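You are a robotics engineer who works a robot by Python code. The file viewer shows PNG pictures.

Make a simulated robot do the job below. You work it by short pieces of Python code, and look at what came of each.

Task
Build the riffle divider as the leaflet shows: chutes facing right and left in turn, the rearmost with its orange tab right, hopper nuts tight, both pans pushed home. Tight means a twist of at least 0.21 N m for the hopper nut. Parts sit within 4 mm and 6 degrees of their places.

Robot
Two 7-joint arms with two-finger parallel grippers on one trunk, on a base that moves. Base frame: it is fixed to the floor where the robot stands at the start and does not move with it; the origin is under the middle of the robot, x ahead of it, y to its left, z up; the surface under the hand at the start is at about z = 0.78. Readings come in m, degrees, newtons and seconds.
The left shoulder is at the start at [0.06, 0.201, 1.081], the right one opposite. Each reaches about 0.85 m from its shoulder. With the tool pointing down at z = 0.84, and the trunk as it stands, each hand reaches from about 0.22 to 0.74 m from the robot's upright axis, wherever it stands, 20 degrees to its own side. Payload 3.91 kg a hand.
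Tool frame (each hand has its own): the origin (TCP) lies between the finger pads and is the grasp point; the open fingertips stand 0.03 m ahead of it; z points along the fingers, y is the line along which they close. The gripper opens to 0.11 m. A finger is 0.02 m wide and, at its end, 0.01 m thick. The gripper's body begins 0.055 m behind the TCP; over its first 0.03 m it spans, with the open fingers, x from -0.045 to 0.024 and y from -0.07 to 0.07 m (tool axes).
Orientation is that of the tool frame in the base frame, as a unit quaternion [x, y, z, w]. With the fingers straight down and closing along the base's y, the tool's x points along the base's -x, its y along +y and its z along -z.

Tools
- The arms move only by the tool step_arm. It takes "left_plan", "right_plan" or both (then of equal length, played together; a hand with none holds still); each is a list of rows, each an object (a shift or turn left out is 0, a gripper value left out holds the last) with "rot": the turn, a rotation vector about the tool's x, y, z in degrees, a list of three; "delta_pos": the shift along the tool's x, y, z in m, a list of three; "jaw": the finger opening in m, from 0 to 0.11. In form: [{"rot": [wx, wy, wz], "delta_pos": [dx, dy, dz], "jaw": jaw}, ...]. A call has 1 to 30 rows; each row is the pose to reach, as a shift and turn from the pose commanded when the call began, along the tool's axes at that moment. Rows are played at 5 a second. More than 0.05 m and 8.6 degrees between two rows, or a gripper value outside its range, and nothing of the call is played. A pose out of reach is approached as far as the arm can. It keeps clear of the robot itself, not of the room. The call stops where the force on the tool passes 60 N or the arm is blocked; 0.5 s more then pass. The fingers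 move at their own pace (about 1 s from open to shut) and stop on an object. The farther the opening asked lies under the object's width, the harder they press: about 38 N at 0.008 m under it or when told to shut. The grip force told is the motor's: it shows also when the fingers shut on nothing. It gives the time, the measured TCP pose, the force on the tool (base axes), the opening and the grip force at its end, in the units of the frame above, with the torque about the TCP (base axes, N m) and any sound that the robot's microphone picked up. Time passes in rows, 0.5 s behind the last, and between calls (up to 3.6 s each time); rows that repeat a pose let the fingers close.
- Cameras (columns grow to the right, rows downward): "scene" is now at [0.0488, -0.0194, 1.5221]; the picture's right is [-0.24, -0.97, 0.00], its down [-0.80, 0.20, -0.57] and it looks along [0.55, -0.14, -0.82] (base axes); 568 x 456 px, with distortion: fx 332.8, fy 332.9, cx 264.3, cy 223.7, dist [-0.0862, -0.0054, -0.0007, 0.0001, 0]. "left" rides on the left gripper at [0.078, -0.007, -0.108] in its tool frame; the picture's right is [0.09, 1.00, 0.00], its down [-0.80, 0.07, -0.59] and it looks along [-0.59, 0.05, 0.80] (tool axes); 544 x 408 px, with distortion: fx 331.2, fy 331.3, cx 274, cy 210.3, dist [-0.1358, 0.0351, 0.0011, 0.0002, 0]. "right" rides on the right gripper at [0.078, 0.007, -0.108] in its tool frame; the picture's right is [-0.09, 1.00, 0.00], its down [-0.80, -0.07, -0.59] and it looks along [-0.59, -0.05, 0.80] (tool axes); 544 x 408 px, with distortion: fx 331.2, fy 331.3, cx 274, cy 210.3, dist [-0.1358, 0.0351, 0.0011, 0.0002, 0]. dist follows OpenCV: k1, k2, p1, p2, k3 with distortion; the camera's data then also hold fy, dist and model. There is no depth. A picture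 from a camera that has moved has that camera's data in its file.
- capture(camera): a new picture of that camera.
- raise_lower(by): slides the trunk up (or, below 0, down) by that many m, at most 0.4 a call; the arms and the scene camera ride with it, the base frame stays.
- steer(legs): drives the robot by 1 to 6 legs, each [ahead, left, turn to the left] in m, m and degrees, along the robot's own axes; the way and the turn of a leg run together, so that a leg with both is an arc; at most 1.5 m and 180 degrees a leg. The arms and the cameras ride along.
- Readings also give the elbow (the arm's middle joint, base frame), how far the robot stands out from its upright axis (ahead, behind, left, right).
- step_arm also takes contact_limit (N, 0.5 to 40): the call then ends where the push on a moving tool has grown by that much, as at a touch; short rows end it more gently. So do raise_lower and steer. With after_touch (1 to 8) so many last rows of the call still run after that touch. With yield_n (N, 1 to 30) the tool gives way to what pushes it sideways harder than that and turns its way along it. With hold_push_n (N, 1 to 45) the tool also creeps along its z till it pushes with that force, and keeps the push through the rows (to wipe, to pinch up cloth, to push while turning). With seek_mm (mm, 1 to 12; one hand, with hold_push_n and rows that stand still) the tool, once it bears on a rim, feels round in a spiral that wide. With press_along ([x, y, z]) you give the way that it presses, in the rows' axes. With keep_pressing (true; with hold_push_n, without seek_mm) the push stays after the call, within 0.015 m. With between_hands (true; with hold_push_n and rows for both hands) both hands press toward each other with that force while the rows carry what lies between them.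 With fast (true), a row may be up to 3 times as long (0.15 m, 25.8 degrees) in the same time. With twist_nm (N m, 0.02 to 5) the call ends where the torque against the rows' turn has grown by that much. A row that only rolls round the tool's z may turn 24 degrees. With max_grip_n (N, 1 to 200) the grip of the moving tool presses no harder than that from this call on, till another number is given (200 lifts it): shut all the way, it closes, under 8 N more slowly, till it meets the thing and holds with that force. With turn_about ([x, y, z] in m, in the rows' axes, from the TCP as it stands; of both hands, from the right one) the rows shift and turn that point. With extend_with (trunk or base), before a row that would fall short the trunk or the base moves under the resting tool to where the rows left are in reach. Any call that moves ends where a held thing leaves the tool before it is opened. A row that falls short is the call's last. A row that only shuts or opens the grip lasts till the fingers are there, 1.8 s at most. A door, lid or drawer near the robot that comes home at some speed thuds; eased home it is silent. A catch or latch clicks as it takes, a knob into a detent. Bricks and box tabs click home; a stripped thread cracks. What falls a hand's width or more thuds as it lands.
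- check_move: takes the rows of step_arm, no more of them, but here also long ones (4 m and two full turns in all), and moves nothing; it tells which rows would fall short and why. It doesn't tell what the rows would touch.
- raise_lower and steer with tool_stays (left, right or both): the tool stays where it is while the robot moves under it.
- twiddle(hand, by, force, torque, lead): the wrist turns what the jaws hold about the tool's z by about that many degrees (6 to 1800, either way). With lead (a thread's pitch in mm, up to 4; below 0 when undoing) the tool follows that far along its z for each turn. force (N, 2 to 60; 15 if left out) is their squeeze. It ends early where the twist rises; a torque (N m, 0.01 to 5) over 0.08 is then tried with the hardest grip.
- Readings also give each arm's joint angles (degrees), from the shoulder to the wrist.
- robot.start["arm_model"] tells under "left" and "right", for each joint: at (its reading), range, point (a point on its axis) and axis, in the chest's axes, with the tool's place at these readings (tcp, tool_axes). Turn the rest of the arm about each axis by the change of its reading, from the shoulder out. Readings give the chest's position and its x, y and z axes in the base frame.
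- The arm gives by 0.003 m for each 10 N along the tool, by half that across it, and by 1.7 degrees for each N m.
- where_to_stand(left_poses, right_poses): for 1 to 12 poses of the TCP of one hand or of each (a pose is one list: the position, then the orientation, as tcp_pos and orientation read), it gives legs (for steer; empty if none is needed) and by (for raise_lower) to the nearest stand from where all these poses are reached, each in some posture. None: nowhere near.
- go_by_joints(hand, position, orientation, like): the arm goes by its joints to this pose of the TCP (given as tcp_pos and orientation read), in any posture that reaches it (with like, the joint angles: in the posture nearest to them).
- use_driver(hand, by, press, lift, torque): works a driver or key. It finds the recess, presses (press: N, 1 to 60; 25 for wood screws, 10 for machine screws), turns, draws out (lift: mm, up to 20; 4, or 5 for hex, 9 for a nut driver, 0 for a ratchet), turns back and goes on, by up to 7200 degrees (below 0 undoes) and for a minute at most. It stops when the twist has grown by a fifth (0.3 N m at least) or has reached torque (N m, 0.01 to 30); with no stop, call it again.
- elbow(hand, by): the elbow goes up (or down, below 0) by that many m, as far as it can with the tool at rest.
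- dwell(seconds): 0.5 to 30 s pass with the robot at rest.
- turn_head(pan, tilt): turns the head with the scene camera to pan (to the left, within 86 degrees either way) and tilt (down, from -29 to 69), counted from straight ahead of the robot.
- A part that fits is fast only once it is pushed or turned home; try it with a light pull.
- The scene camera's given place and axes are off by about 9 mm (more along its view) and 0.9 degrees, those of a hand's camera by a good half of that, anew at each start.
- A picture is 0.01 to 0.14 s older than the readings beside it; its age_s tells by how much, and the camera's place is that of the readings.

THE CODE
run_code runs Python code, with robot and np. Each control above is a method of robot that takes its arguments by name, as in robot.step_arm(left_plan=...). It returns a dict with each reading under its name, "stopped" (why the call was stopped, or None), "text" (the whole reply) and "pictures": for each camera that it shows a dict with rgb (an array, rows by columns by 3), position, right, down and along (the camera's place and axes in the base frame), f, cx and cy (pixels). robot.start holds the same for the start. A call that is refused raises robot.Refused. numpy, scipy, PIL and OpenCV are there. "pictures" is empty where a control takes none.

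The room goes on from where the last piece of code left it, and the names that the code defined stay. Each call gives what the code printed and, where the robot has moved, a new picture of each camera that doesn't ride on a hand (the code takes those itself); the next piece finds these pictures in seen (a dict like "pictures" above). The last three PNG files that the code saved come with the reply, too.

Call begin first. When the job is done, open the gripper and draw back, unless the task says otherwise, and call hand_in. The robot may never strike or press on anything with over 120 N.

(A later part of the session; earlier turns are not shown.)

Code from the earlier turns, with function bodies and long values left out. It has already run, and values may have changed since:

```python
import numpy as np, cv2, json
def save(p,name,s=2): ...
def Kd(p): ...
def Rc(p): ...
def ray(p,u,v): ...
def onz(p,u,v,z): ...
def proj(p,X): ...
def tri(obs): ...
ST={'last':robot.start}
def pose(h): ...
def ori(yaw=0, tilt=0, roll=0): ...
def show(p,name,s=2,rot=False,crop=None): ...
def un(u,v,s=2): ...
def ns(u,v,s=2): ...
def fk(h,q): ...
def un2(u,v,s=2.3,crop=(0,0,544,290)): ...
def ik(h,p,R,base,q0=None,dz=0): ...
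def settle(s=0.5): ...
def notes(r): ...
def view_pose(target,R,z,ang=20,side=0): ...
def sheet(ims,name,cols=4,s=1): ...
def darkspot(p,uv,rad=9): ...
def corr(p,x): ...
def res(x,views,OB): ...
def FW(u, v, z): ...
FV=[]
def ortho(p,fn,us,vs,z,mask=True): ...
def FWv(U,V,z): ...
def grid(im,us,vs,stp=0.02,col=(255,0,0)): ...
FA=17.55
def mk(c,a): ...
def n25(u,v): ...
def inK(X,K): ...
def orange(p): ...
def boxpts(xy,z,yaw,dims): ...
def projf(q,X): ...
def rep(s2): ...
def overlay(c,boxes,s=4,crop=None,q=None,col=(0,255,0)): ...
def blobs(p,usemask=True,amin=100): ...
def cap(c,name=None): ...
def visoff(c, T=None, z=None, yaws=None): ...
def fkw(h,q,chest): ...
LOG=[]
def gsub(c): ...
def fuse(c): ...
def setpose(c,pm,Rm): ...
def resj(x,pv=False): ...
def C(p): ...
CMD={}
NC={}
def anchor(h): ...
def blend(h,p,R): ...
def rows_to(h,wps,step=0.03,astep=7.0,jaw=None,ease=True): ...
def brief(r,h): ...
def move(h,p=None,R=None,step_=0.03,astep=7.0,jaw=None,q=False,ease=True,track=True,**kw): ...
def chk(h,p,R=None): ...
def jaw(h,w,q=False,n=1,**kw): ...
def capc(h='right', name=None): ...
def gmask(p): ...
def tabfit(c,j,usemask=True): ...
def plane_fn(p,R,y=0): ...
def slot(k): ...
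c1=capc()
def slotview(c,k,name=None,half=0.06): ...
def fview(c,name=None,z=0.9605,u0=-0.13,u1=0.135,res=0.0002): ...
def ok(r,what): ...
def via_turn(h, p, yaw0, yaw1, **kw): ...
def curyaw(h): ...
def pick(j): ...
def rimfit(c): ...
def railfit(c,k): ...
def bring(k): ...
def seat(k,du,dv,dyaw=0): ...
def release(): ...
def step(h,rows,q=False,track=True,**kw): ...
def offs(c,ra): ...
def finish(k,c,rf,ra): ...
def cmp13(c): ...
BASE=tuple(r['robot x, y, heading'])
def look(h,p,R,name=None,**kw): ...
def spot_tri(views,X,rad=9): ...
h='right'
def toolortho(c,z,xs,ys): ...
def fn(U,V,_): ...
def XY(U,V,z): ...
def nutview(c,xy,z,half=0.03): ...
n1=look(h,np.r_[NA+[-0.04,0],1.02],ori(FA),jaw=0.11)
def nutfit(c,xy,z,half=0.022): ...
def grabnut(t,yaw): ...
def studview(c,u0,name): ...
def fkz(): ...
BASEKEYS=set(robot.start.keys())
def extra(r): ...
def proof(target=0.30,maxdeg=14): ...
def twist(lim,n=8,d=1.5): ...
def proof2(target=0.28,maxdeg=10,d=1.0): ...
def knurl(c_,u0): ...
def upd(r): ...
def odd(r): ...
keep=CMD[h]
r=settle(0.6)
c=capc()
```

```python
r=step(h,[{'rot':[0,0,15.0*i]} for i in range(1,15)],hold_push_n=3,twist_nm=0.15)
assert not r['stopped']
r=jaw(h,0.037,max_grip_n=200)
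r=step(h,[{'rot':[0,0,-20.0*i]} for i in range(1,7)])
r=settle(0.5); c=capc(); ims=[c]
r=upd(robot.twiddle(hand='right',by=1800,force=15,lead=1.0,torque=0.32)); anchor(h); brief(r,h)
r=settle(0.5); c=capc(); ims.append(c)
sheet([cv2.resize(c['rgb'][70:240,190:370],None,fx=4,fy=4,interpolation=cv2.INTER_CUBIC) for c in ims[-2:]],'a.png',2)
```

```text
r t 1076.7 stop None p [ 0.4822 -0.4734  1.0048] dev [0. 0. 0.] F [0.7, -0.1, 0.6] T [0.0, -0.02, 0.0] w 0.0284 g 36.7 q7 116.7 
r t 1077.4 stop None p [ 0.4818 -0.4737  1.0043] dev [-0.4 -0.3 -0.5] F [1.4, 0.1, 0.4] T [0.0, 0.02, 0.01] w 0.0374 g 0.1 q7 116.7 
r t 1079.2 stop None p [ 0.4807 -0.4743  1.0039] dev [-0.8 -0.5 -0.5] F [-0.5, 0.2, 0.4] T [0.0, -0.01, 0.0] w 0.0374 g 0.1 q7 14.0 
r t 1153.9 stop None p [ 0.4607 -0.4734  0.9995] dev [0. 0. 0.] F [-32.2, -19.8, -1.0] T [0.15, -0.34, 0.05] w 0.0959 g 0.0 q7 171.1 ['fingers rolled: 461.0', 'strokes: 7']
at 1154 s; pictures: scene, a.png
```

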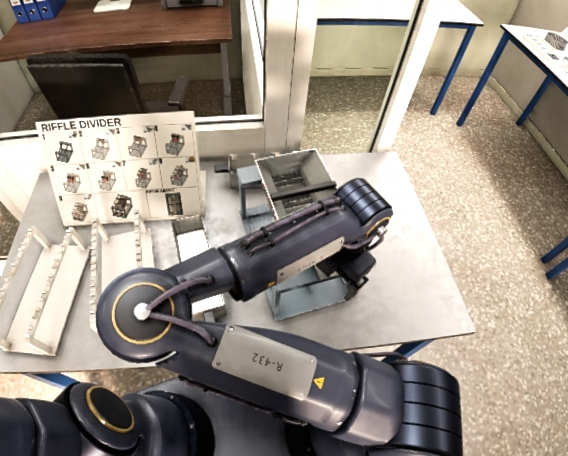

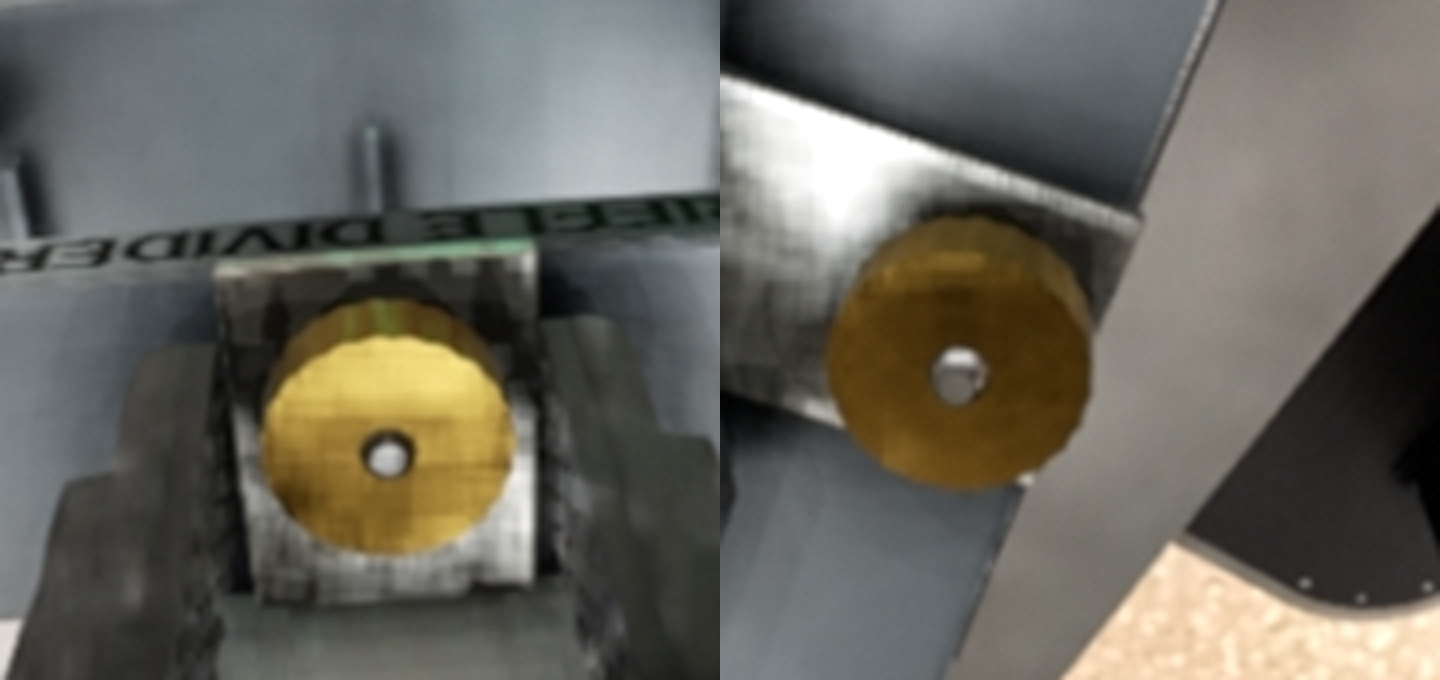

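```python
r=upd(robot.step_arm(right_plan=[{'jaw':0.078}])); anchor(h); print(r['text'])
print(inK(pose(h)[0],FWv),curyaw(h)-FA, pose(h)[1].apply([0,0,1]))
for l in LOG[-5:]: print(l['time'],l['right_tcp_pos'],l['right_orientation'],l['right_wrist_force'],l['right_joint angles'],l['right_elbow'],l['chest position'],l['robot x, y, heading'],l['stopped'])
c=fuse(cap(h)); show(c,'a.png',2)
```

```text
time: 1155.2
left_tcp_pos: [0.2794, 0.2283, 1.1786]
left_orientation: [0.217, 0.976, -0.003, 0.003]
left_wrist_force: [0.2, 0.6, -0.1]
left_mean force: [0.03, -0.14, 0.04]
left_torque: [0.01, -0.02, 0.01]
left_width: 0.1098
left_grip_force: 0.1
left_joint angles: [39.7, -6.2, -15.1, 91.9, -12.8, 77.9, -84.5]
left_elbow: [0.1293, -0.0322, 1.4523]
right_tcp_pos: [0.468, -0.4673, 1.0014]
right_orientation: [0.914, -0.406, 0.012, -0.012]
right_wrist_force: [-15.5, -6.3, -0.9]
right_mean force: [-24.03, -12.01, -0.16]
right_torque: [0.12, -0.15, 0.18]
right_width: 0.0759
right_grip_force: 0.0
right_joint angles: [-69.3, 92.6, -106.9, 129.3, 73.2, 86.7, 171.6]
right_elbow: [0.2906, -0.2109, 1.2185]
right joints allow a turn about the tool's z of: [0.0, -360.0]
trunk travel left (down, up): [-0.572, 0.018]
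robot x, y, heading: [0.1235, -0.3265, 5.5]
stands out: [0.391, 0.287, 0.607, 0.291]
chest position: [0.1199, -0.328, 1.127]
chest axes: [[0.9955, 0.0952, 0.001], [-0.0952, 0.9955, -0.0008], [-0.001, 0.0007, 1.0]]
head pan, tilt: [-5.0, 55.1]
[-0.1715  0.0106  1.0014] 114.55935163730486 [ 0.0317  0.0122 -0.9994]
1079.2 [0.4807, -0.4743, 1.0039] [-0.156, 0.988, -0.002, 0.001] [-0.5, 0.2, 0.4] [-24.5, 19.1, -16.7, 126.1, -22.6, 40.8, 14.0] [0.3086, -0.5813, 1.4445] [0.1216, -0.3293, 1.1285] [0.1233, -0.3267, 5.4] None
1079.7 [0.4808, -0.4744, 1.0038] [-0.153, 0.988, -0.002, 0.001] [0.2, -0.6, 0.3] [-24.6, 19.1, -16.8, 126.0, -22.6, 40.7, 14.1] [0.3086, -0.5813, 1.4445] [0.1217, -0.3293, 1.1285] [0.1233, -0.3267, 5.4] None
1153.9 [0.4607, -0.4734, 0.9995] [0.911, -0.412, 0.012, -0.011] [-32.2, -19.8, -1.0] [-69.2, 92.5, -107.1, 130.2, 73.1, 86.5, 171.1] [0.2893, -0.2128, 1.2202] [0.1184, -0.3316, 1.1273] [0.1232, -0.3268, 5.4] None
1154.4 [0.4607, -0.4733, 0.9995] [0.911, -0.412, 0.012, -0.011] [-32.2, -19.3, -0.9] [-69.2, 92.5, -107.1, 130.2, 73.1, 86.5, 171.1] [0.2893, -0.2128, 1.2202] [0.1184, -0.3316, 1.1273] [0.1232, -0.3268, 5.4] None
1155.2 [0.468, -0.4673, 1.0014] [0.914, -0.406, 0.012, -0.012] [-15.5, -6.3, -0.9] [-69.3, 92.6, -106.9, 129.3, 73.2, 86.7, 171.6] [0.2906, -0.2109, 1.2185] [0.1199, -0.328, 1.127] [0.1235, -0.3265, 5.5] None
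at 1155 s; pictures: scene, a.png
```

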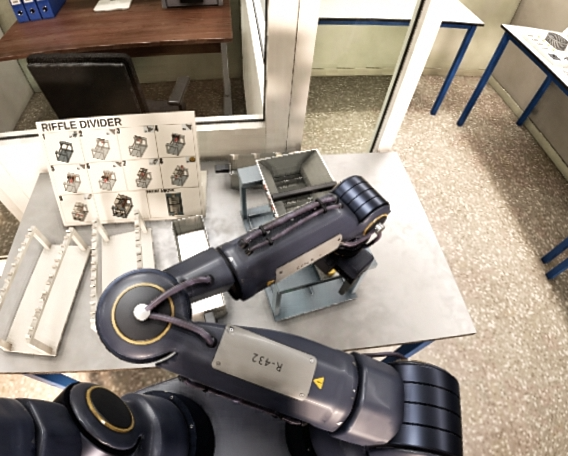

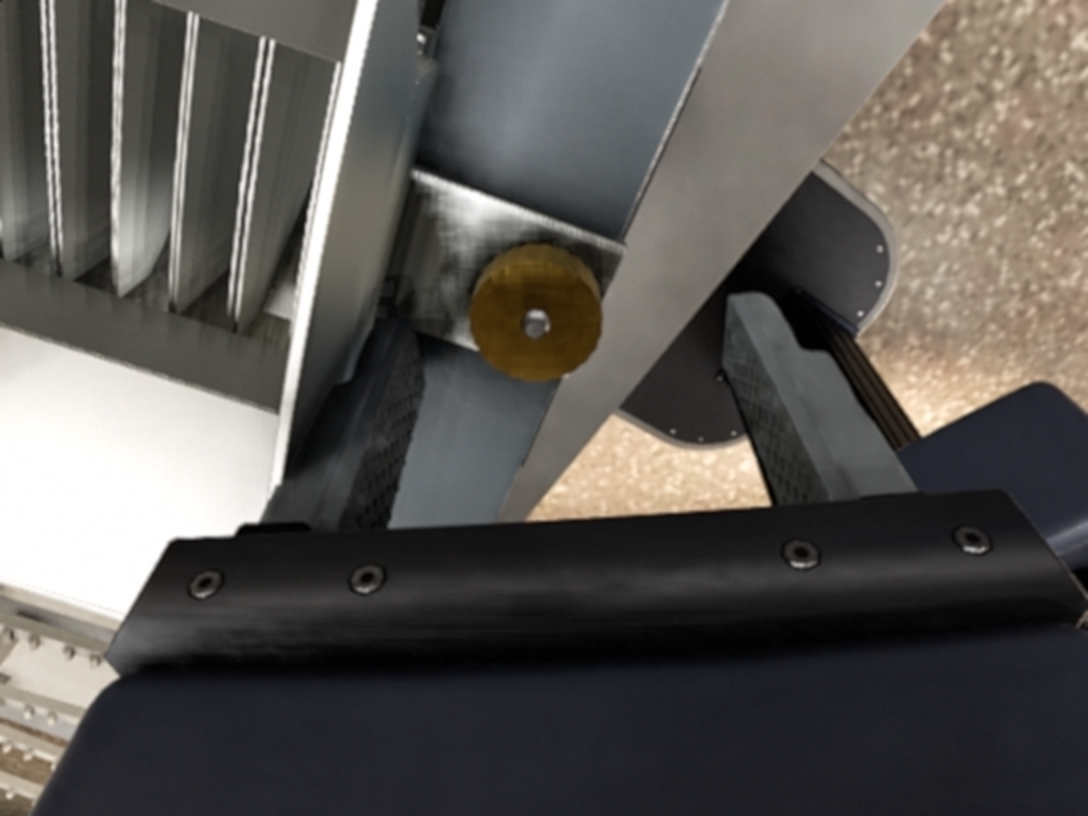

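```python
r=upd(robot.step_arm(right_plan=[{'jaw':0.052}])); r=settle(0.6); anchor(h); brief(r,h); print(r['right_mean force'])
print(inK(pose(h)[0],FWv),curyaw(h)-FA, pose(h)[1].apply([0,0,1]))
c=fuse(cap(h)); show(c,'a.png',2)
```

```text
r t 1156.7 stop None p [ 0.4738 -0.4655  1.0008] dev [0. 0. 0.] F [0.0, 0.0, 0.2] T [0.0, 0.02, -0.01] w 0.0517 g 0.0 q7 172.6 
[0.06, -0.27, -0.18]
[-0.1654  0.0106  1.0008] 114.15377504622136 [ 0.0344  0.0131 -0.9993]
at 1157 s; pictures: scene, a.png
```

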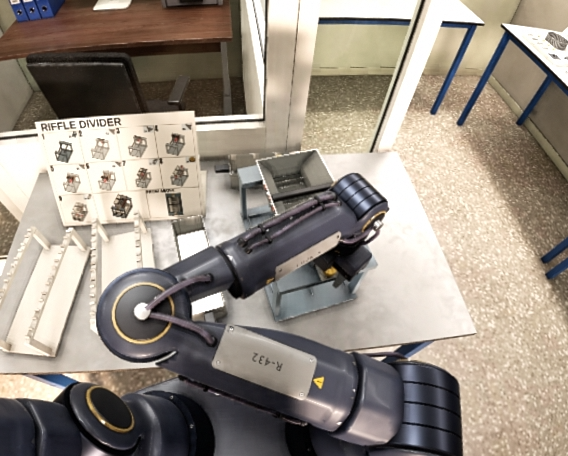

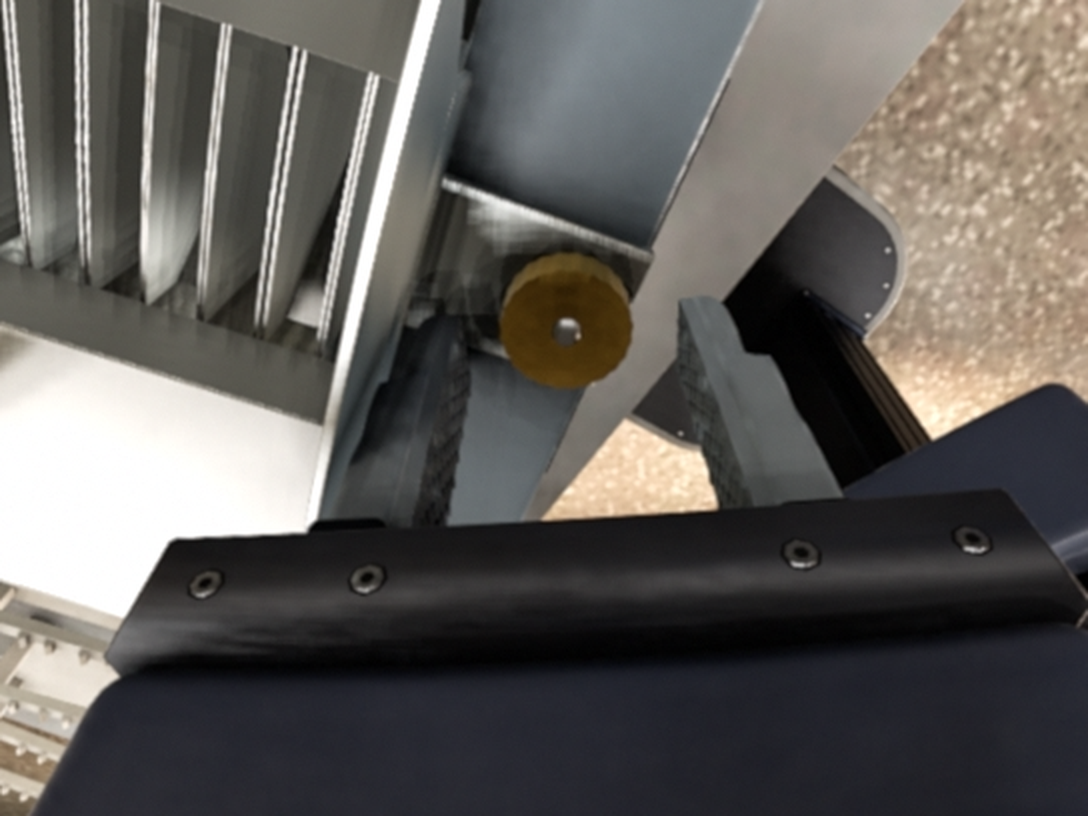

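```python
r=jaw(h,0.046,q=True)
p=CMD[h][0]; print(chk(h,p+[-0.002,0,0.12]))
r=move(h,p+[-0.002,0,0.05],None,step_=0.004,contact_limit=4)
if not r['stopped']: r=move(h,p+[-0.004,0,0.12],None,step_=0.008,contact_limit=4)
print(r['right_joint angles'],r['right_elbow'])
print(robot.check_move(right_plan=[{'rot':[0,0,-20.0*i]} for i in range(1,13)])['text'])
```

```text
every row is in reach
r t 1160.9 stop None p [ 0.4732 -0.4655  1.05  ] dev [ 0.7  0.  -0.4] F [-0.1, 0.2, 0.8] T [0.03, 0.02, -0.03] w 0.0456 g 0.1 q7 172.5 
r t 1164.4 stop None p [ 0.4687 -0.4657  1.1206] dev [-0.7 -0.1 -0.1] F [-0.1, 0.2, -0.1] T [0.01, 0.01, 0.01] w 0.0456 g 0.0 q7 172.4 
[-68.3, 89.5, -129.4, 118.5, 58.8, 105.6, 172.4] [0.2947, -0.2203, 1.2373]
every row is in reach
at 1164 s; pictures: scene
```

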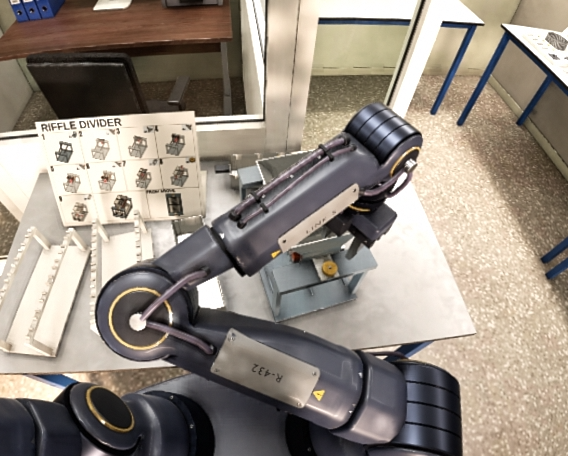

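```python
r=step(h,[{'rot':[0,0,-10.0*i]} for i in range(1,25)]); print(r['right_joint angles'],r['right_elbow'])
if r['right_elbow'][2]<1.38:
    r=upd(robot.elbow(hand='right',by=0.2)); print(r['stopped'],odd(r),r['right_joint angles'],r['right_elbow'],r['right_tcp_pos'])
anchor(h); print(curyaw(h),pose(h)[1].apply([0,0,1]))
```

```text
r t 1169.5 stop None p [ 0.4685 -0.4657  1.1205] dev [-0.7 -0.1 -0.2] F [0.6, -0.3, 0.0] T [-0.01, 0.01, 0.05] w 0.0456 g 0.1 q7 -8.7 
[-95.0, 27.0, -93.1, 118.4, 8.3, 62.1, -8.7] [0.1836, -0.4838, 1.4642]
11.8244137430725 [ 0.029   0.011  -0.9995]
at 1170 s; pictures: scene
```

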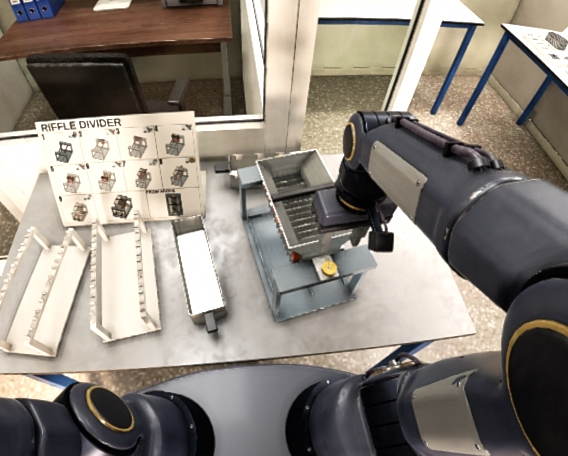

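```python
ok(move(h,[0.52,-0.50,1.18],ori(FA),step_=0.02),'up')
q,e=ik('right',[0.52,-0.50,1.18],ori(FA),BASE,q0=[10,10,5,110,-22,70,0],dz=0.047); print(q,e)
r=upd(robot.go_by_joints(hand='right',position=[0.52,-0.50,1.18],orientation=ori(FA).as_quat().tolist(),like=q.tolist())); print(r['stopped'],odd(r),r['right_joint angles'],r['right_elbow'],r['right_tcp_pos'])
anchor(h)
IV=[]
for u_,v_,z,yaw in [(-0.15,0.0,1.10,0),(-0.16,0.0,1.09,-90),(0.0,0.0,1.10,-90),(0.16,0.0,1.09,-90)]:
    IV.append(look('right',FW(u_,v_,z),ori(FA+yaw),jaw=0.09))
us=np.arange(-0.2,0.2,0.00028); vs=np.arange(0.07,-0.07,-0.00028)
sheet([grid(ortho(c,FWv,us,vs,z_,False)[0],us,vs,0.02) for c,z_ in zip(IV[1:],(0.966,0.9605,0.966))],'a.png',1)
show(IV[0],'b.png',2,True,(0,0,544,280))
```

```text
r t 1171.4 stop None p [ 0.5208 -0.501   1.1803] dev [ 0.4 -0.5  0.2] F [-0.7, 0.4, -0.5] T [0.02, -0.02, 0.0] w 0.0456 g 0.0 q7 -17.0 
[ -0.5536   5.6178  14.5653 101.6602 -21.0962  79.1893   8.1207] 1.9119368316133815e-05
None [] [-3.8, 5.6, 11.5, 101.6, -20.7, 79.3, 8.2] [0.2426, -0.6335, 1.4428] [0.5202, -0.4992, 1.1806]
at 1186 s; pictures: scene, a.png, b.png
```

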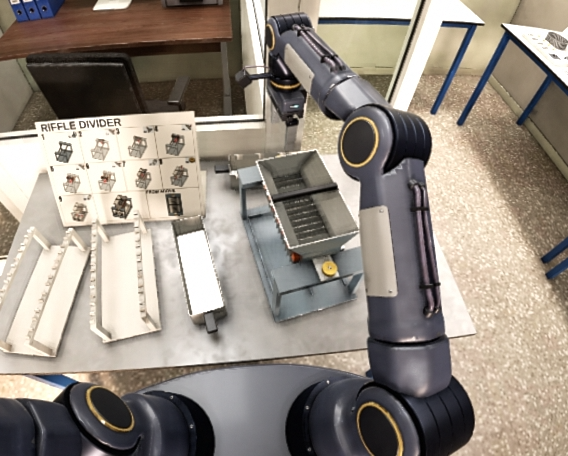

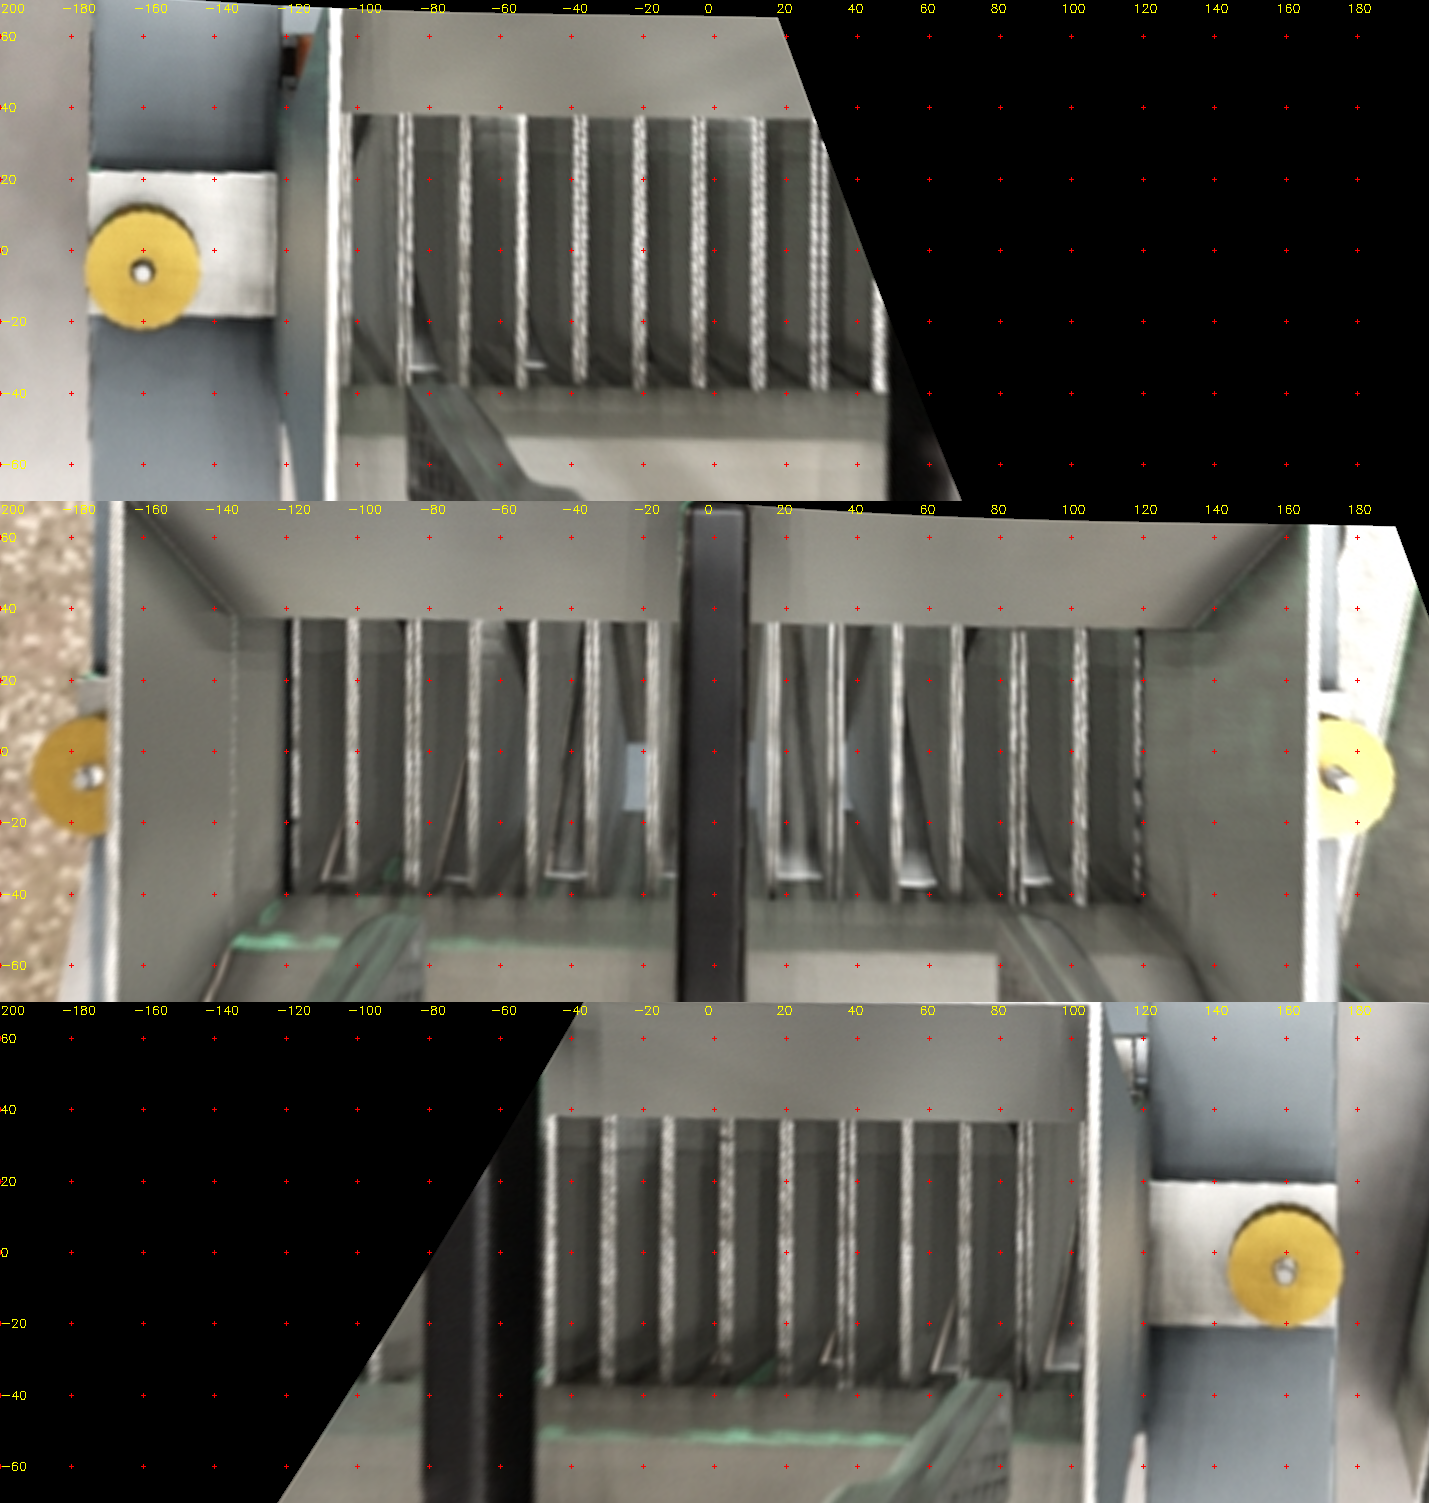

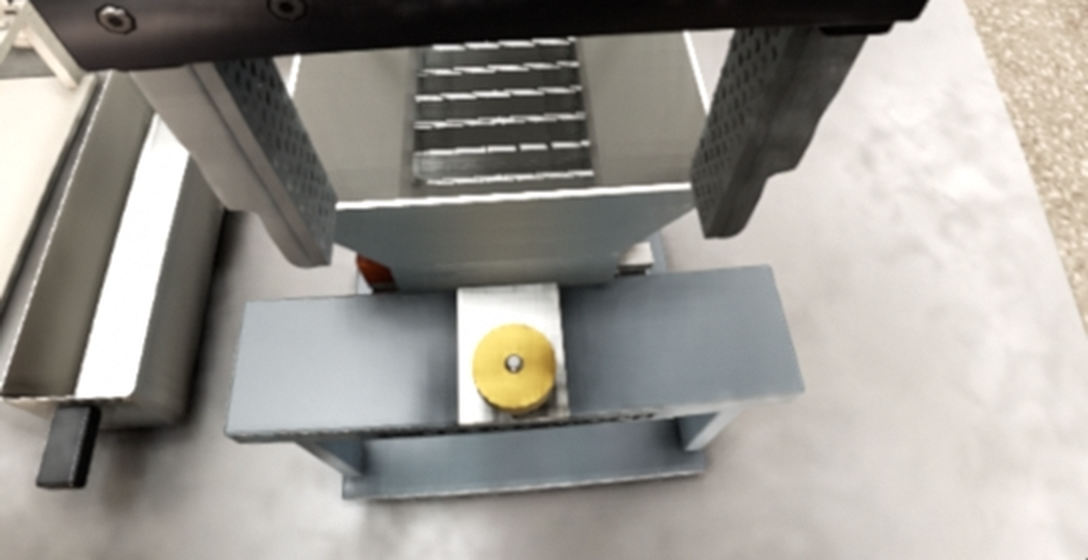

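```python
via_turn(h,FW(-0.16,0.0,1.10),curyaw(h),FA,jaw=0.038)
ok(move(h,FW(-0.1602,0.0004,1.03),ori(FA),step_=0.012),'pre'); settle(0.5); c=capc()
t,dia=nutfit(c,FW(-0.1602,0.0004,0)[:2],0.984); print(inK(np.r_[t,0],FWv),dia)
ok(move(h,FW(-0.1602,0.0004,1.0015),ori(FA),step_=0.003,contact_limit=3),'down'); settle(0.5); c=capc()
us=np.arange(-0.185,-0.135,0.0001); vs=np.arange(0.025,-0.025,-0.0001)
sheet([grid(ortho(c_,FWv,us,vs,0.984,False)[0],us,vs,0.005) for c_ in(c,IV[1],IV[0])],'a.png',3)
print(inK(c['est'][0],FWv),inK(c['fused'][0],FWv),ST['last']['right_joint angles'])
```

```text
r t 1190.9 stop None p [ 0.484  -0.4727  1.0318] dev [1.8 0.8 1.5] F [0.3, -0.3, -0.3] T [-0.01, 0.03, 0.0] w 0.0384 g 0.0 q7 24.3 
[-0.1619  0.0011  0.    ] 5.070178143635876
r t 1194.1 stop None p [ 0.4831 -0.4743  1.002 ] dev [ 1.1 -0.6  0.4] F [-1.0, -1.0, -0.4] T [0.0, 0.02, -0.04] w 0.0384 g 0.1 q7 27.7 
[-0.1601  0.0003  1.0016] [-0.1598 -0.0004  1.0021] [7.3, 19.4, 19.4, 126.0, -37.0, 46.1, 27.7]
at 1195 s; pictures: scene, a.png
```

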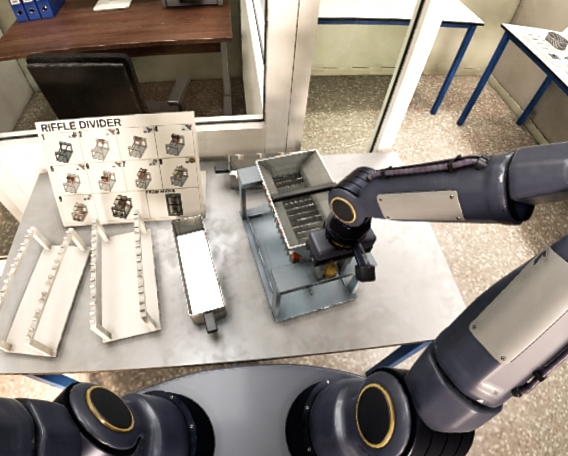

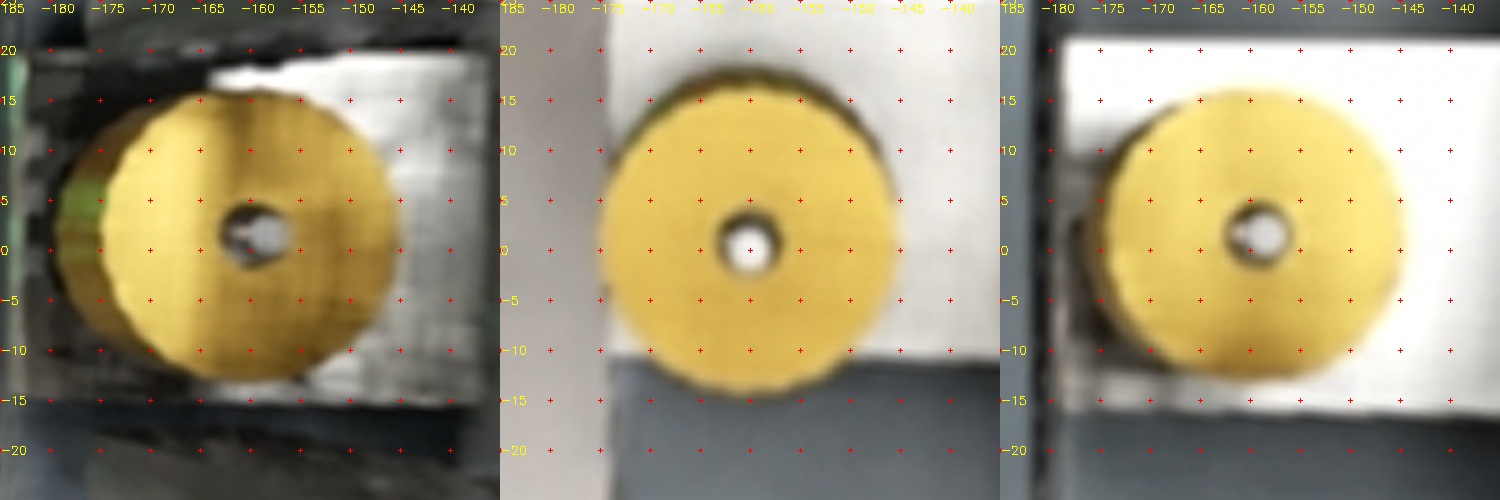

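```python
CEN=FW(-0.1599,0.0013,1.0012)
ok(move(h,CEN,ori(FA),track=False,q=True),'centre')
def roll(a,dz=0,d=16,**kw):
    n=int(np.ceil(abs(a)/d)); return step(h,[{'rot':[0,0,a*i/n],'delta_pos':[0,0,dz*i/n]} for i in range(1,n+1)],q=True,track=False,**kw)
def state(tag,r):
    print(tag,'stop',r['stopped'],'uvz',inK(pose(h)[0],FWv),'yaw',round(curyaw(h)-FA),'F',r['right_wrist_force'],'Tz',r['right_torque'][2],'w',r['right_width'],'q',np.round(r['right_joint angles']).astype(int))
    if np.linalg.norm(r['right_wrist_force'])>12: raise RuntimeError('force')
jaw(h,0.037,q=True); r=roll(-110,twist_nm=0.25); state('back',r); ok(r,'back')
TOT=0
def stroke():
    global TOT
    jaw(h,0.0,q=True,max_grip_n=22)
    y0=curyaw(h); r=roll(160,dz=0.00044,twist_nm=0.15); state('turn',r); TOT+=(y0-curyaw(h))%360
    if r['stopped']: return True
    jaw(h,0.037,q=True)
    r=roll(-160,dz=-0.0002,twist_nm=0.25,d=20); ok(r,'back')
    return False
for i in range(4):
    done=stroke()
    if done: break
print(TOT); c=capc(); show(c,'a.png',4,False,(190,90,370,240))
```

```text
back stop None uvz [-0.1606  0.0002  0.9987] yaw 110 F [-0.1, -0.1, -0.8] Tz -0.01 w 0.037 q [ 23  23  38 126 -45  51 -74]
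turn stop None uvz [-0.1608  0.0015  1.0009] yaw -50 F [2.6, 0.5, 1.0] Tz 0.01 w 0.0287 q [ -3  19   9 126 -34  44  75]
turn stop None uvz [-0.1606  0.0036  0.9996] yaw -50 F [0.7, 3.6, 0.2] Tz 0.05 w 0.0286 q [ -2  19  10 126 -34  44  75]
turn stop None uvz [-0.1597  0.0016  1.0009] yaw -50 F [2.3, 0.9, -0.5] Tz 0.01 w 0.0294 q [ -2  19  10 126 -34  44  75]
turn stop None uvz [-0.1598  0.0024  0.9994] yaw -50 F [0.4, 0.9, 1.3] Tz 0.02 w 0.0288 q [ -2  19  10 126 -34  44  75]
640.0
at 1225 s; pictures: scene, a.png
```

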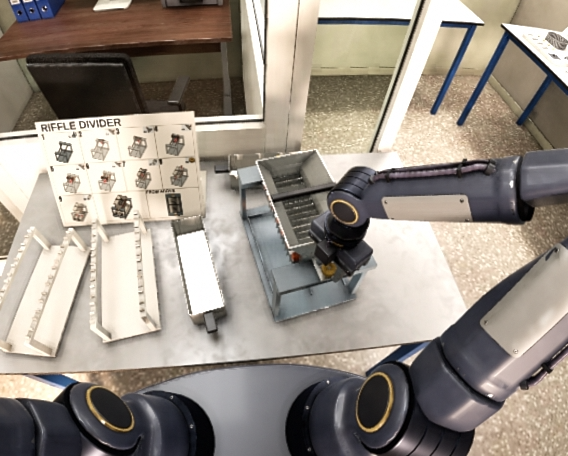

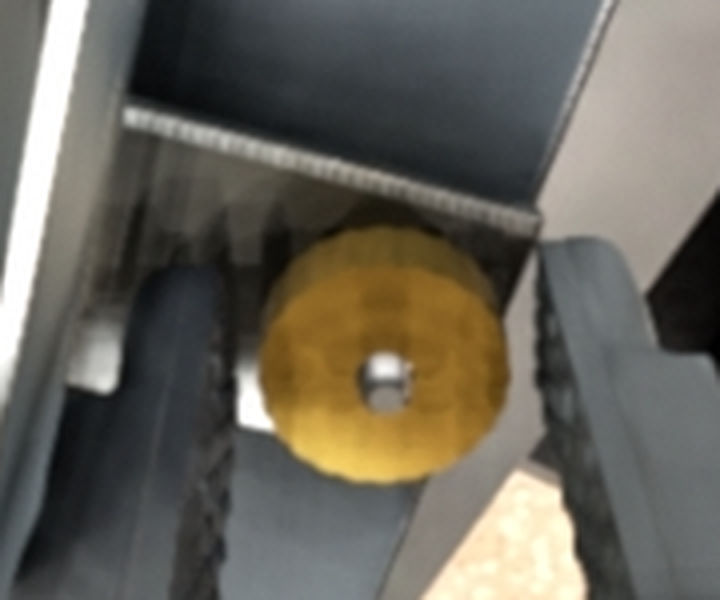

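```python
ok(move(h,CMD[h][0]+[0,0,0.0005],None,track=False,q=True),'raise')
def stroke():
    global TOT
    jaw(h,0.0,q=True,max_grip_n=22)
    y0=curyaw(h); r=roll(160,dz=0.00044,twist_nm=0.15,d=12); state('turn',r); TOT+=(y0-curyaw(h))%360
    if r['stopped']: return True
    jaw(h,0.037,q=True)
    r=roll(-160,dz=-0.00044,twist_nm=0.25,d=20); ok(r,'back')
    return False
for i in range(8):
    done=stroke()
    if done: break
print(TOT); r=settle(0.5); c=capc(); show(c,'a.png',4,False,(190,90,370,240))
```

```text
turn stop stopped in row 14 (right hand): the torque grew by the amount asked; the commanded pose is now the measured one uvz [-0.1598  0.0026  1.0012] yaw -37 F [0.2, 2.2, 1.7] Tz -0.12 w 0.0287 q [ -1  19  11 126 -34  45  62]
786.5500398557776
at 1231 s; pictures: scene, a.png
```

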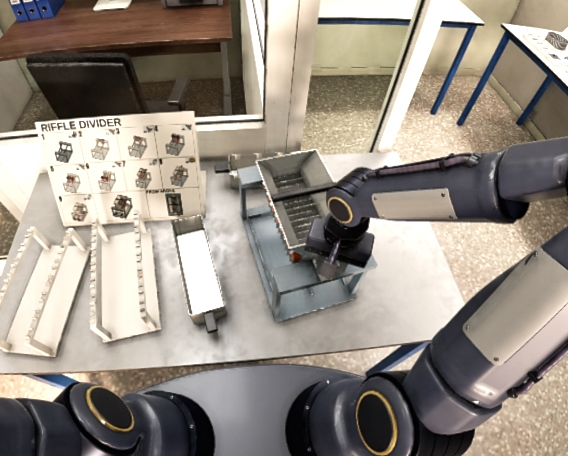

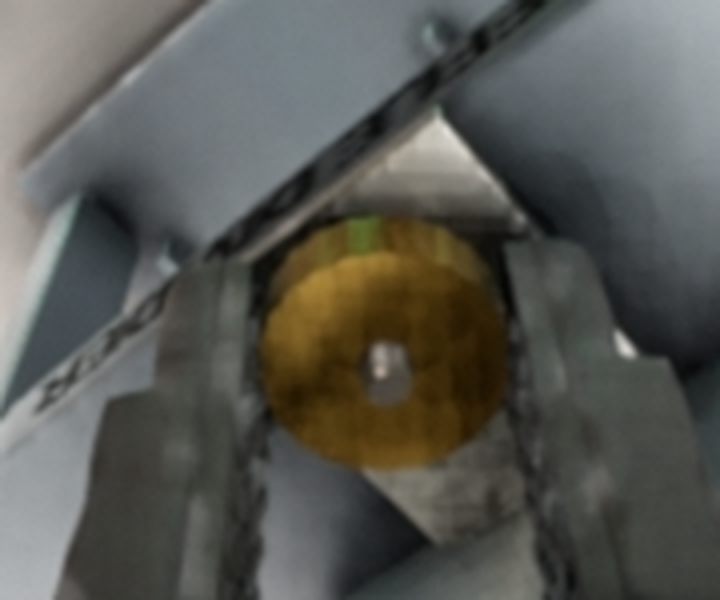

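```python
jaw(h,0.037,q=True,max_grip_n=200); r=roll(-60,twist_nm=0.25); ok(r,'back')
r=jaw(h,0.0); settle(0.5)
r,Ts=twist(0.33,n=20,d=1.5)
c=fuse(cap(h)); sheet([grid(ortho(c,FWv,us,vs,z_,False)[0],us,vs,0.005) for z_ in(0.979,0.986)],'a.png',2)
```

```text
r t 1233.9 stop None p [ 0.483  -0.4714  1.0003] dev [ 1.4  0.  -0.9] F [0.5, 0.8, 0.7] T [-0.02, 0.02, -0.03] w 0.0282 g 38.3 q7 5.4 
stop None turned 27.8 Tz [0.24, 0.04, 0.07, 0.07] w 0.0281 F [0.64, -2.18, 2.16]
at 1241 s; pictures: scene, a.png
```

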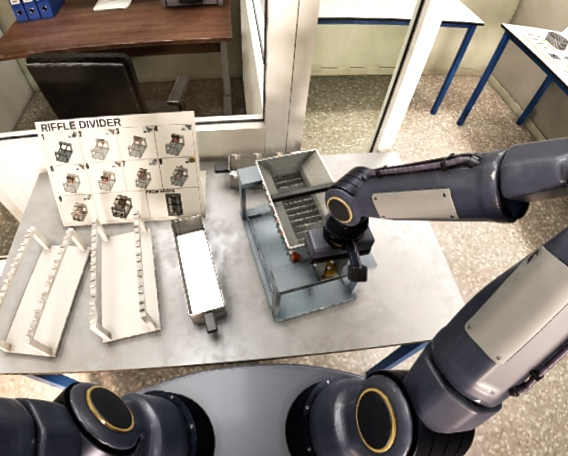

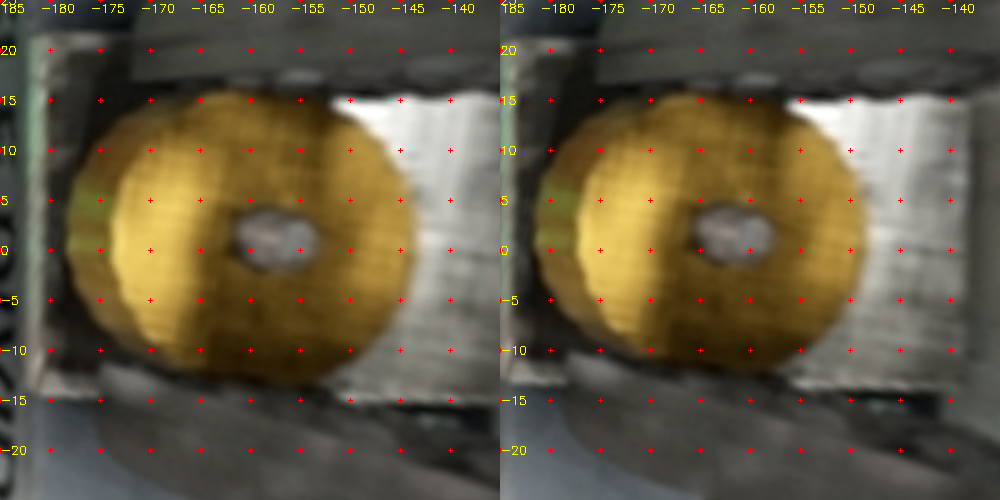

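```python
for i in range(8):
    q0=ST['last']['right_joint angles'][6]
    r=step(h,[{'rot':[0,0,1.5*k_]} for k_ in range(1,5)],twist_nm=0.4,track=False,q=True)
    T1=r['right_torque'][2]; T2=settle(0.5)['right_torque'][2]
    print(i,r['stopped'],round(ST['last']['right_joint angles'][6]-q0,1),'Tz',T1,T2,'w',r['right_width'],r['right_wrist_force'])
    if r['stopped'] or T1>=0.33: break
```

```text
0 None 5.5 Tz 0.24 0.24 w 0.0281 [1.0, -1.5, 1.9]
1 None 5.8 Tz 0.29 0.17 w 0.0281 [1.0, 0.5, 2.0]
2 None 5.5 Tz 0.31 0.19 w 0.0281 [0.3, -2.9, 2.0]
3 None 5.6 Tz 0.32 0.15 w 0.0281 [0.7, -3.0, 2.6]
4 None 5.4 Tz 0.34 0.15 w 0.0281 [0.1, -0.3, 1.5]
at 1250 s; pictures: scene
```

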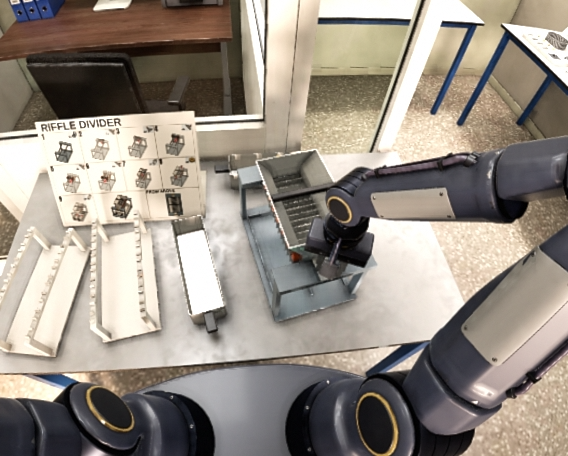

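```python
r=jaw(h,0.037); anchor(h)
ok(move(h,np.r_[CMD[h][0][:2],1.06],None,step_=0.006,contact_limit=5),'up')
ok(move(h,np.r_[CMD[h][0][:2],1.11],None,q=True),'up')
via_turn(h,[0.50,-0.25,1.10],curyaw(h),FA,jaw=0.11)
PV=[]
for p,yaw,tl in [([0.50,-0.17,1.0],FA,0),([0.60,-0.14,1.0],FA,0),([0.44,-0.19,1.0],FA,12),([0.55,-0.14,1.02],FA-90,0)]:
    PV.append(look(h,p,ori(yaw,tl)))
for p,yaw,tl in [([0.72,-0.22,1.10],10,15),([0.76,-0.20,1.08],-20,25)]:
    print(chk(h,p,ori(yaw,tl)))
    PV.append(look(h,p,ori(yaw,tl)))
sheet([c['rgb'][:280][::-1,::-1] for c in PV],'sh.png',2,1.4)
```

```text
r t 1250.3 stop None p [ 0.4826 -0.4722  0.9996] dev [ 1.  -0.8 -1.6] F [0.4, -0.1, -0.5] T [-0.02, 0.01, 0.01] w 0.0372 g 0.1 q7 61.2 
r t 1253.5 stop None p [ 0.4813 -0.4727  1.0613] dev [-0.6 -0.2  0.7] F [-0.7, -0.7, -0.7] T [0.0, 0.01, -0.04] w 0.0372 g 0.1 q7 55.9 
every row is in reach
every row is in reach
at 1275 s; pictures: scene, sh.png
```

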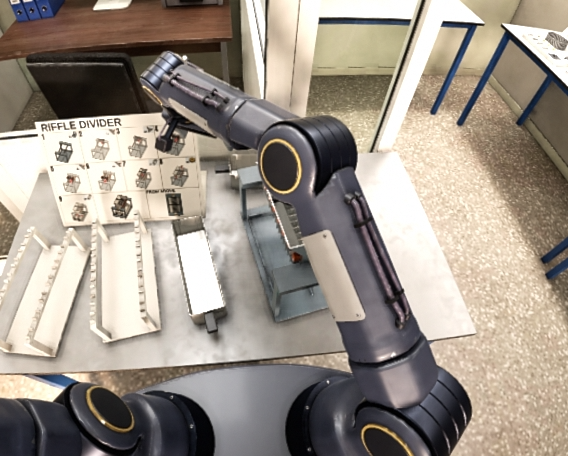

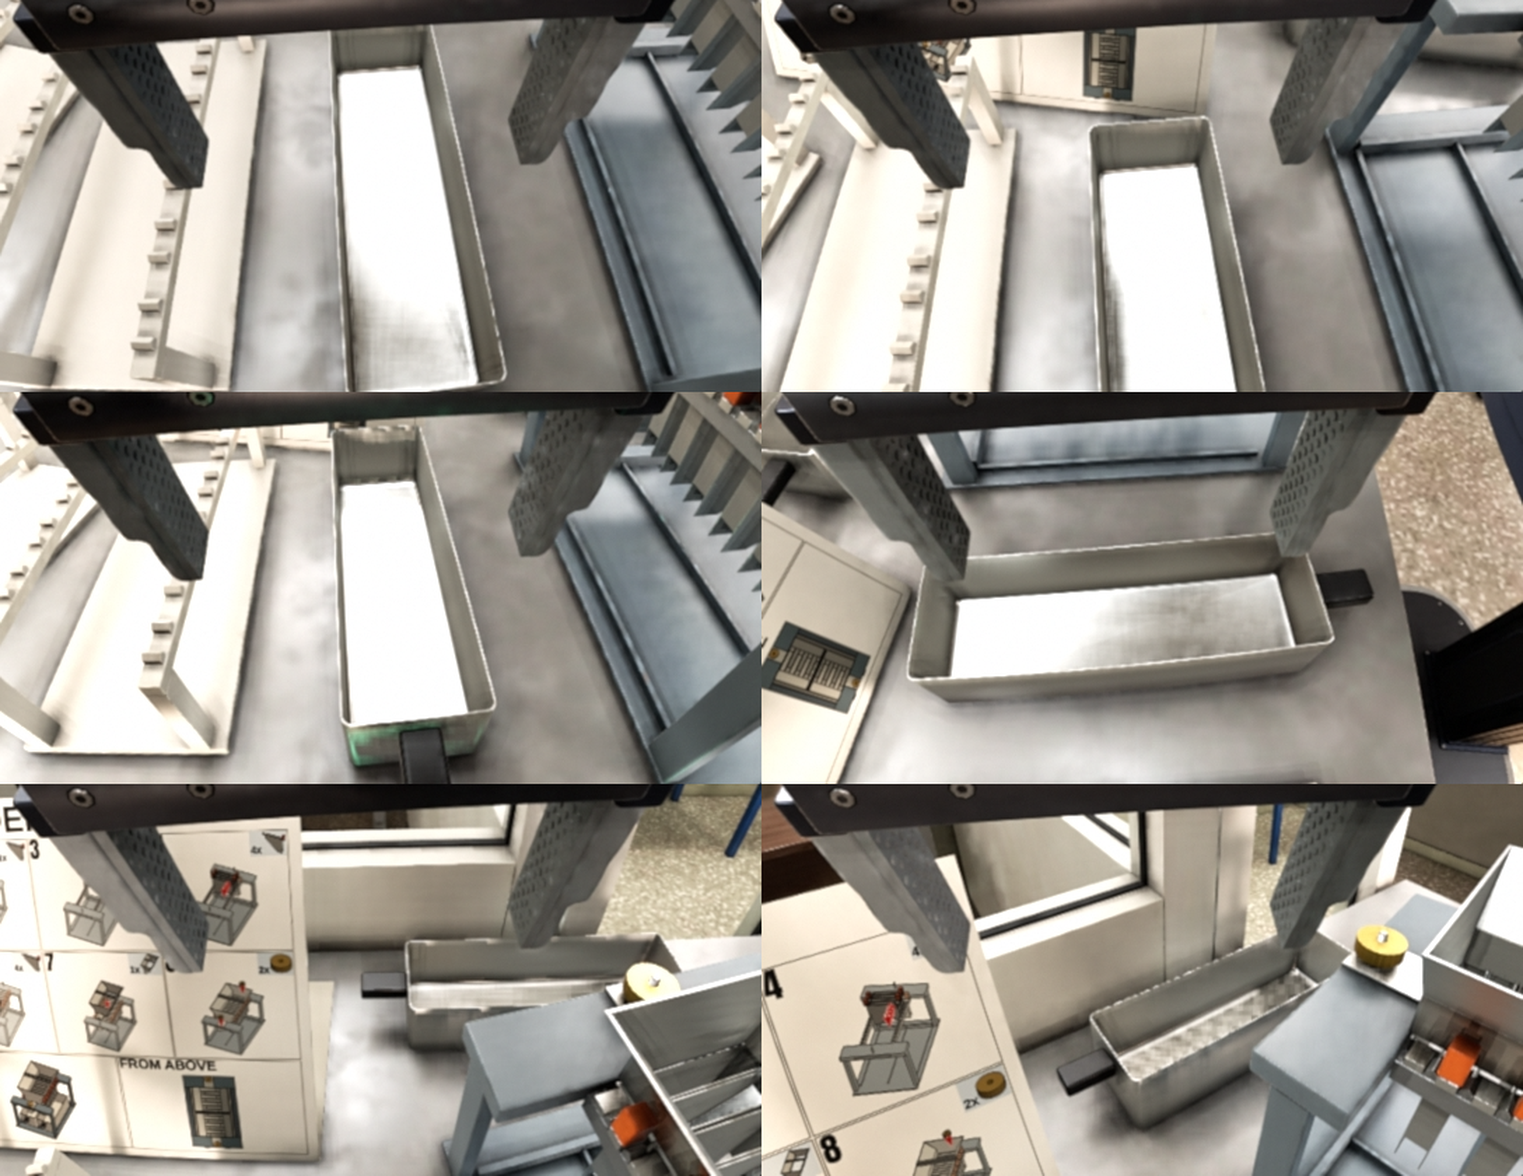

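```python
def sp(i,X,Y):  # pixel in the last sheet -> (camera,u,v)
    x=X/1.4-(i%2)*544; y=Y/1.4-(i//2)*280
    return (C(PV[i]),543.5-x,279.5-y)
print('rim RL',tri([sp(1,1090,127),sp(3,905,677),sp(2,331,429)]))
print('rim RR',tri([sp(1,1211,117),sp(3,924,569),sp(2,421,423)]))
print('rim FL',tri([sp(2,339,727),sp(3,1337,643)]))
print('rim FR',tri([sp(2,497,708),sp(0,508,382)]))
print('floor RL',tri([sp(1,1102,174),sp(0,338,72),sp(2,341,486)]))
print('handle root L',tri([sp(2,401,733),sp(3,1326,603)]))
print('p2 rim near-left',tri([sp(4,409,1014),sp(5,1125,1081)]))
print('p2 rim far-left',tri([sp(4,405,941),sp(5,1089,1011)]))
print('p2 handle tip far',tri([sp(4,362,972),sp(5,1056,1070)]))
print('p2 handle tip near',tri([sp(4,361,990),sp(5,1064,1087)]))
print('leaflet BR',tri([sp(4,321,1160),sp(1,1208,114)]))
print('leaflet stand',onz(*sp(4,334,982),0.782))
print('wall',onz(*sp(4,350,951),0.782),onz(*sp(4,740,937),0.782))
```

```text
rim RL (array([ 0.6772, -0.0926,  0.8526]), [1.1, 0.9, 0.6])
rim RR (array([ 0.7073, -0.1694,  0.8467]), [2.2, 4.7, 3.6])
rim FL (array([ 0.423 , -0.1757,  0.8508]), [0.4, 0.4])
rim FR (array([ 0.4492, -0.2544,  0.8543]), [0.1, 0.1])
floor RL (array([ 0.6769, -0.0962,  0.7845]), [0.7, 1.7, 1.0])
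handle root L (array([ 0.4289, -0.2062,  0.8439]), [1.5, 1.5])
p2 rim near-left (array([ 0.8713, -0.2347,  0.8296]), [4.2, 4.2])
p2 rim far-left (array([ 0.9321, -0.2272,  0.8604]), [1.8, 1.8])
p2 handle tip far (array([ 0.9081, -0.1863,  0.8344]), [0.7, 0.7])
p2 handle tip near (array([ 0.8892, -0.1876,  0.8322]), [0.6, 0.6])
leaflet BR (array([ 0.7413, -0.171 ,  0.7993]), [1.3, 1.3])
leaflet stand [ 0.9359 -0.149   0.782 ]
wall [ 0.984  -0.1602  0.782 ] [ 1.0352 -0.6547  0.782 ]
at 1275 s; pictures: none, as the robot has not moved
```

```python
KP=mk([0.5632,-0.1735],18.1)
us=np.arange(-0.2,0.15,0.00045); vs=np.arange(0.07,-0.07,-0.00045)
sheet([grid(ortho(PV[i],KP,us,vs,z_)[0],us,vs,0.02) for z_ in(0.852,0.842) for i in(0,1,2,3)],'a.png',2)
us=np.arange(-0.2,0.2,0.0005); vs=np.arange(0.125,-0.125,-0.0005)
sheet([grid(ortho(c_,FWv,us,vs,0.79)[0],us,vs,0.02) for c_ in(FV[1],FV[7],FV[4],PV[0],n1,c1)],'b.png',2)
```

```text
at 1275 s; pictures: a.png, b.png
```

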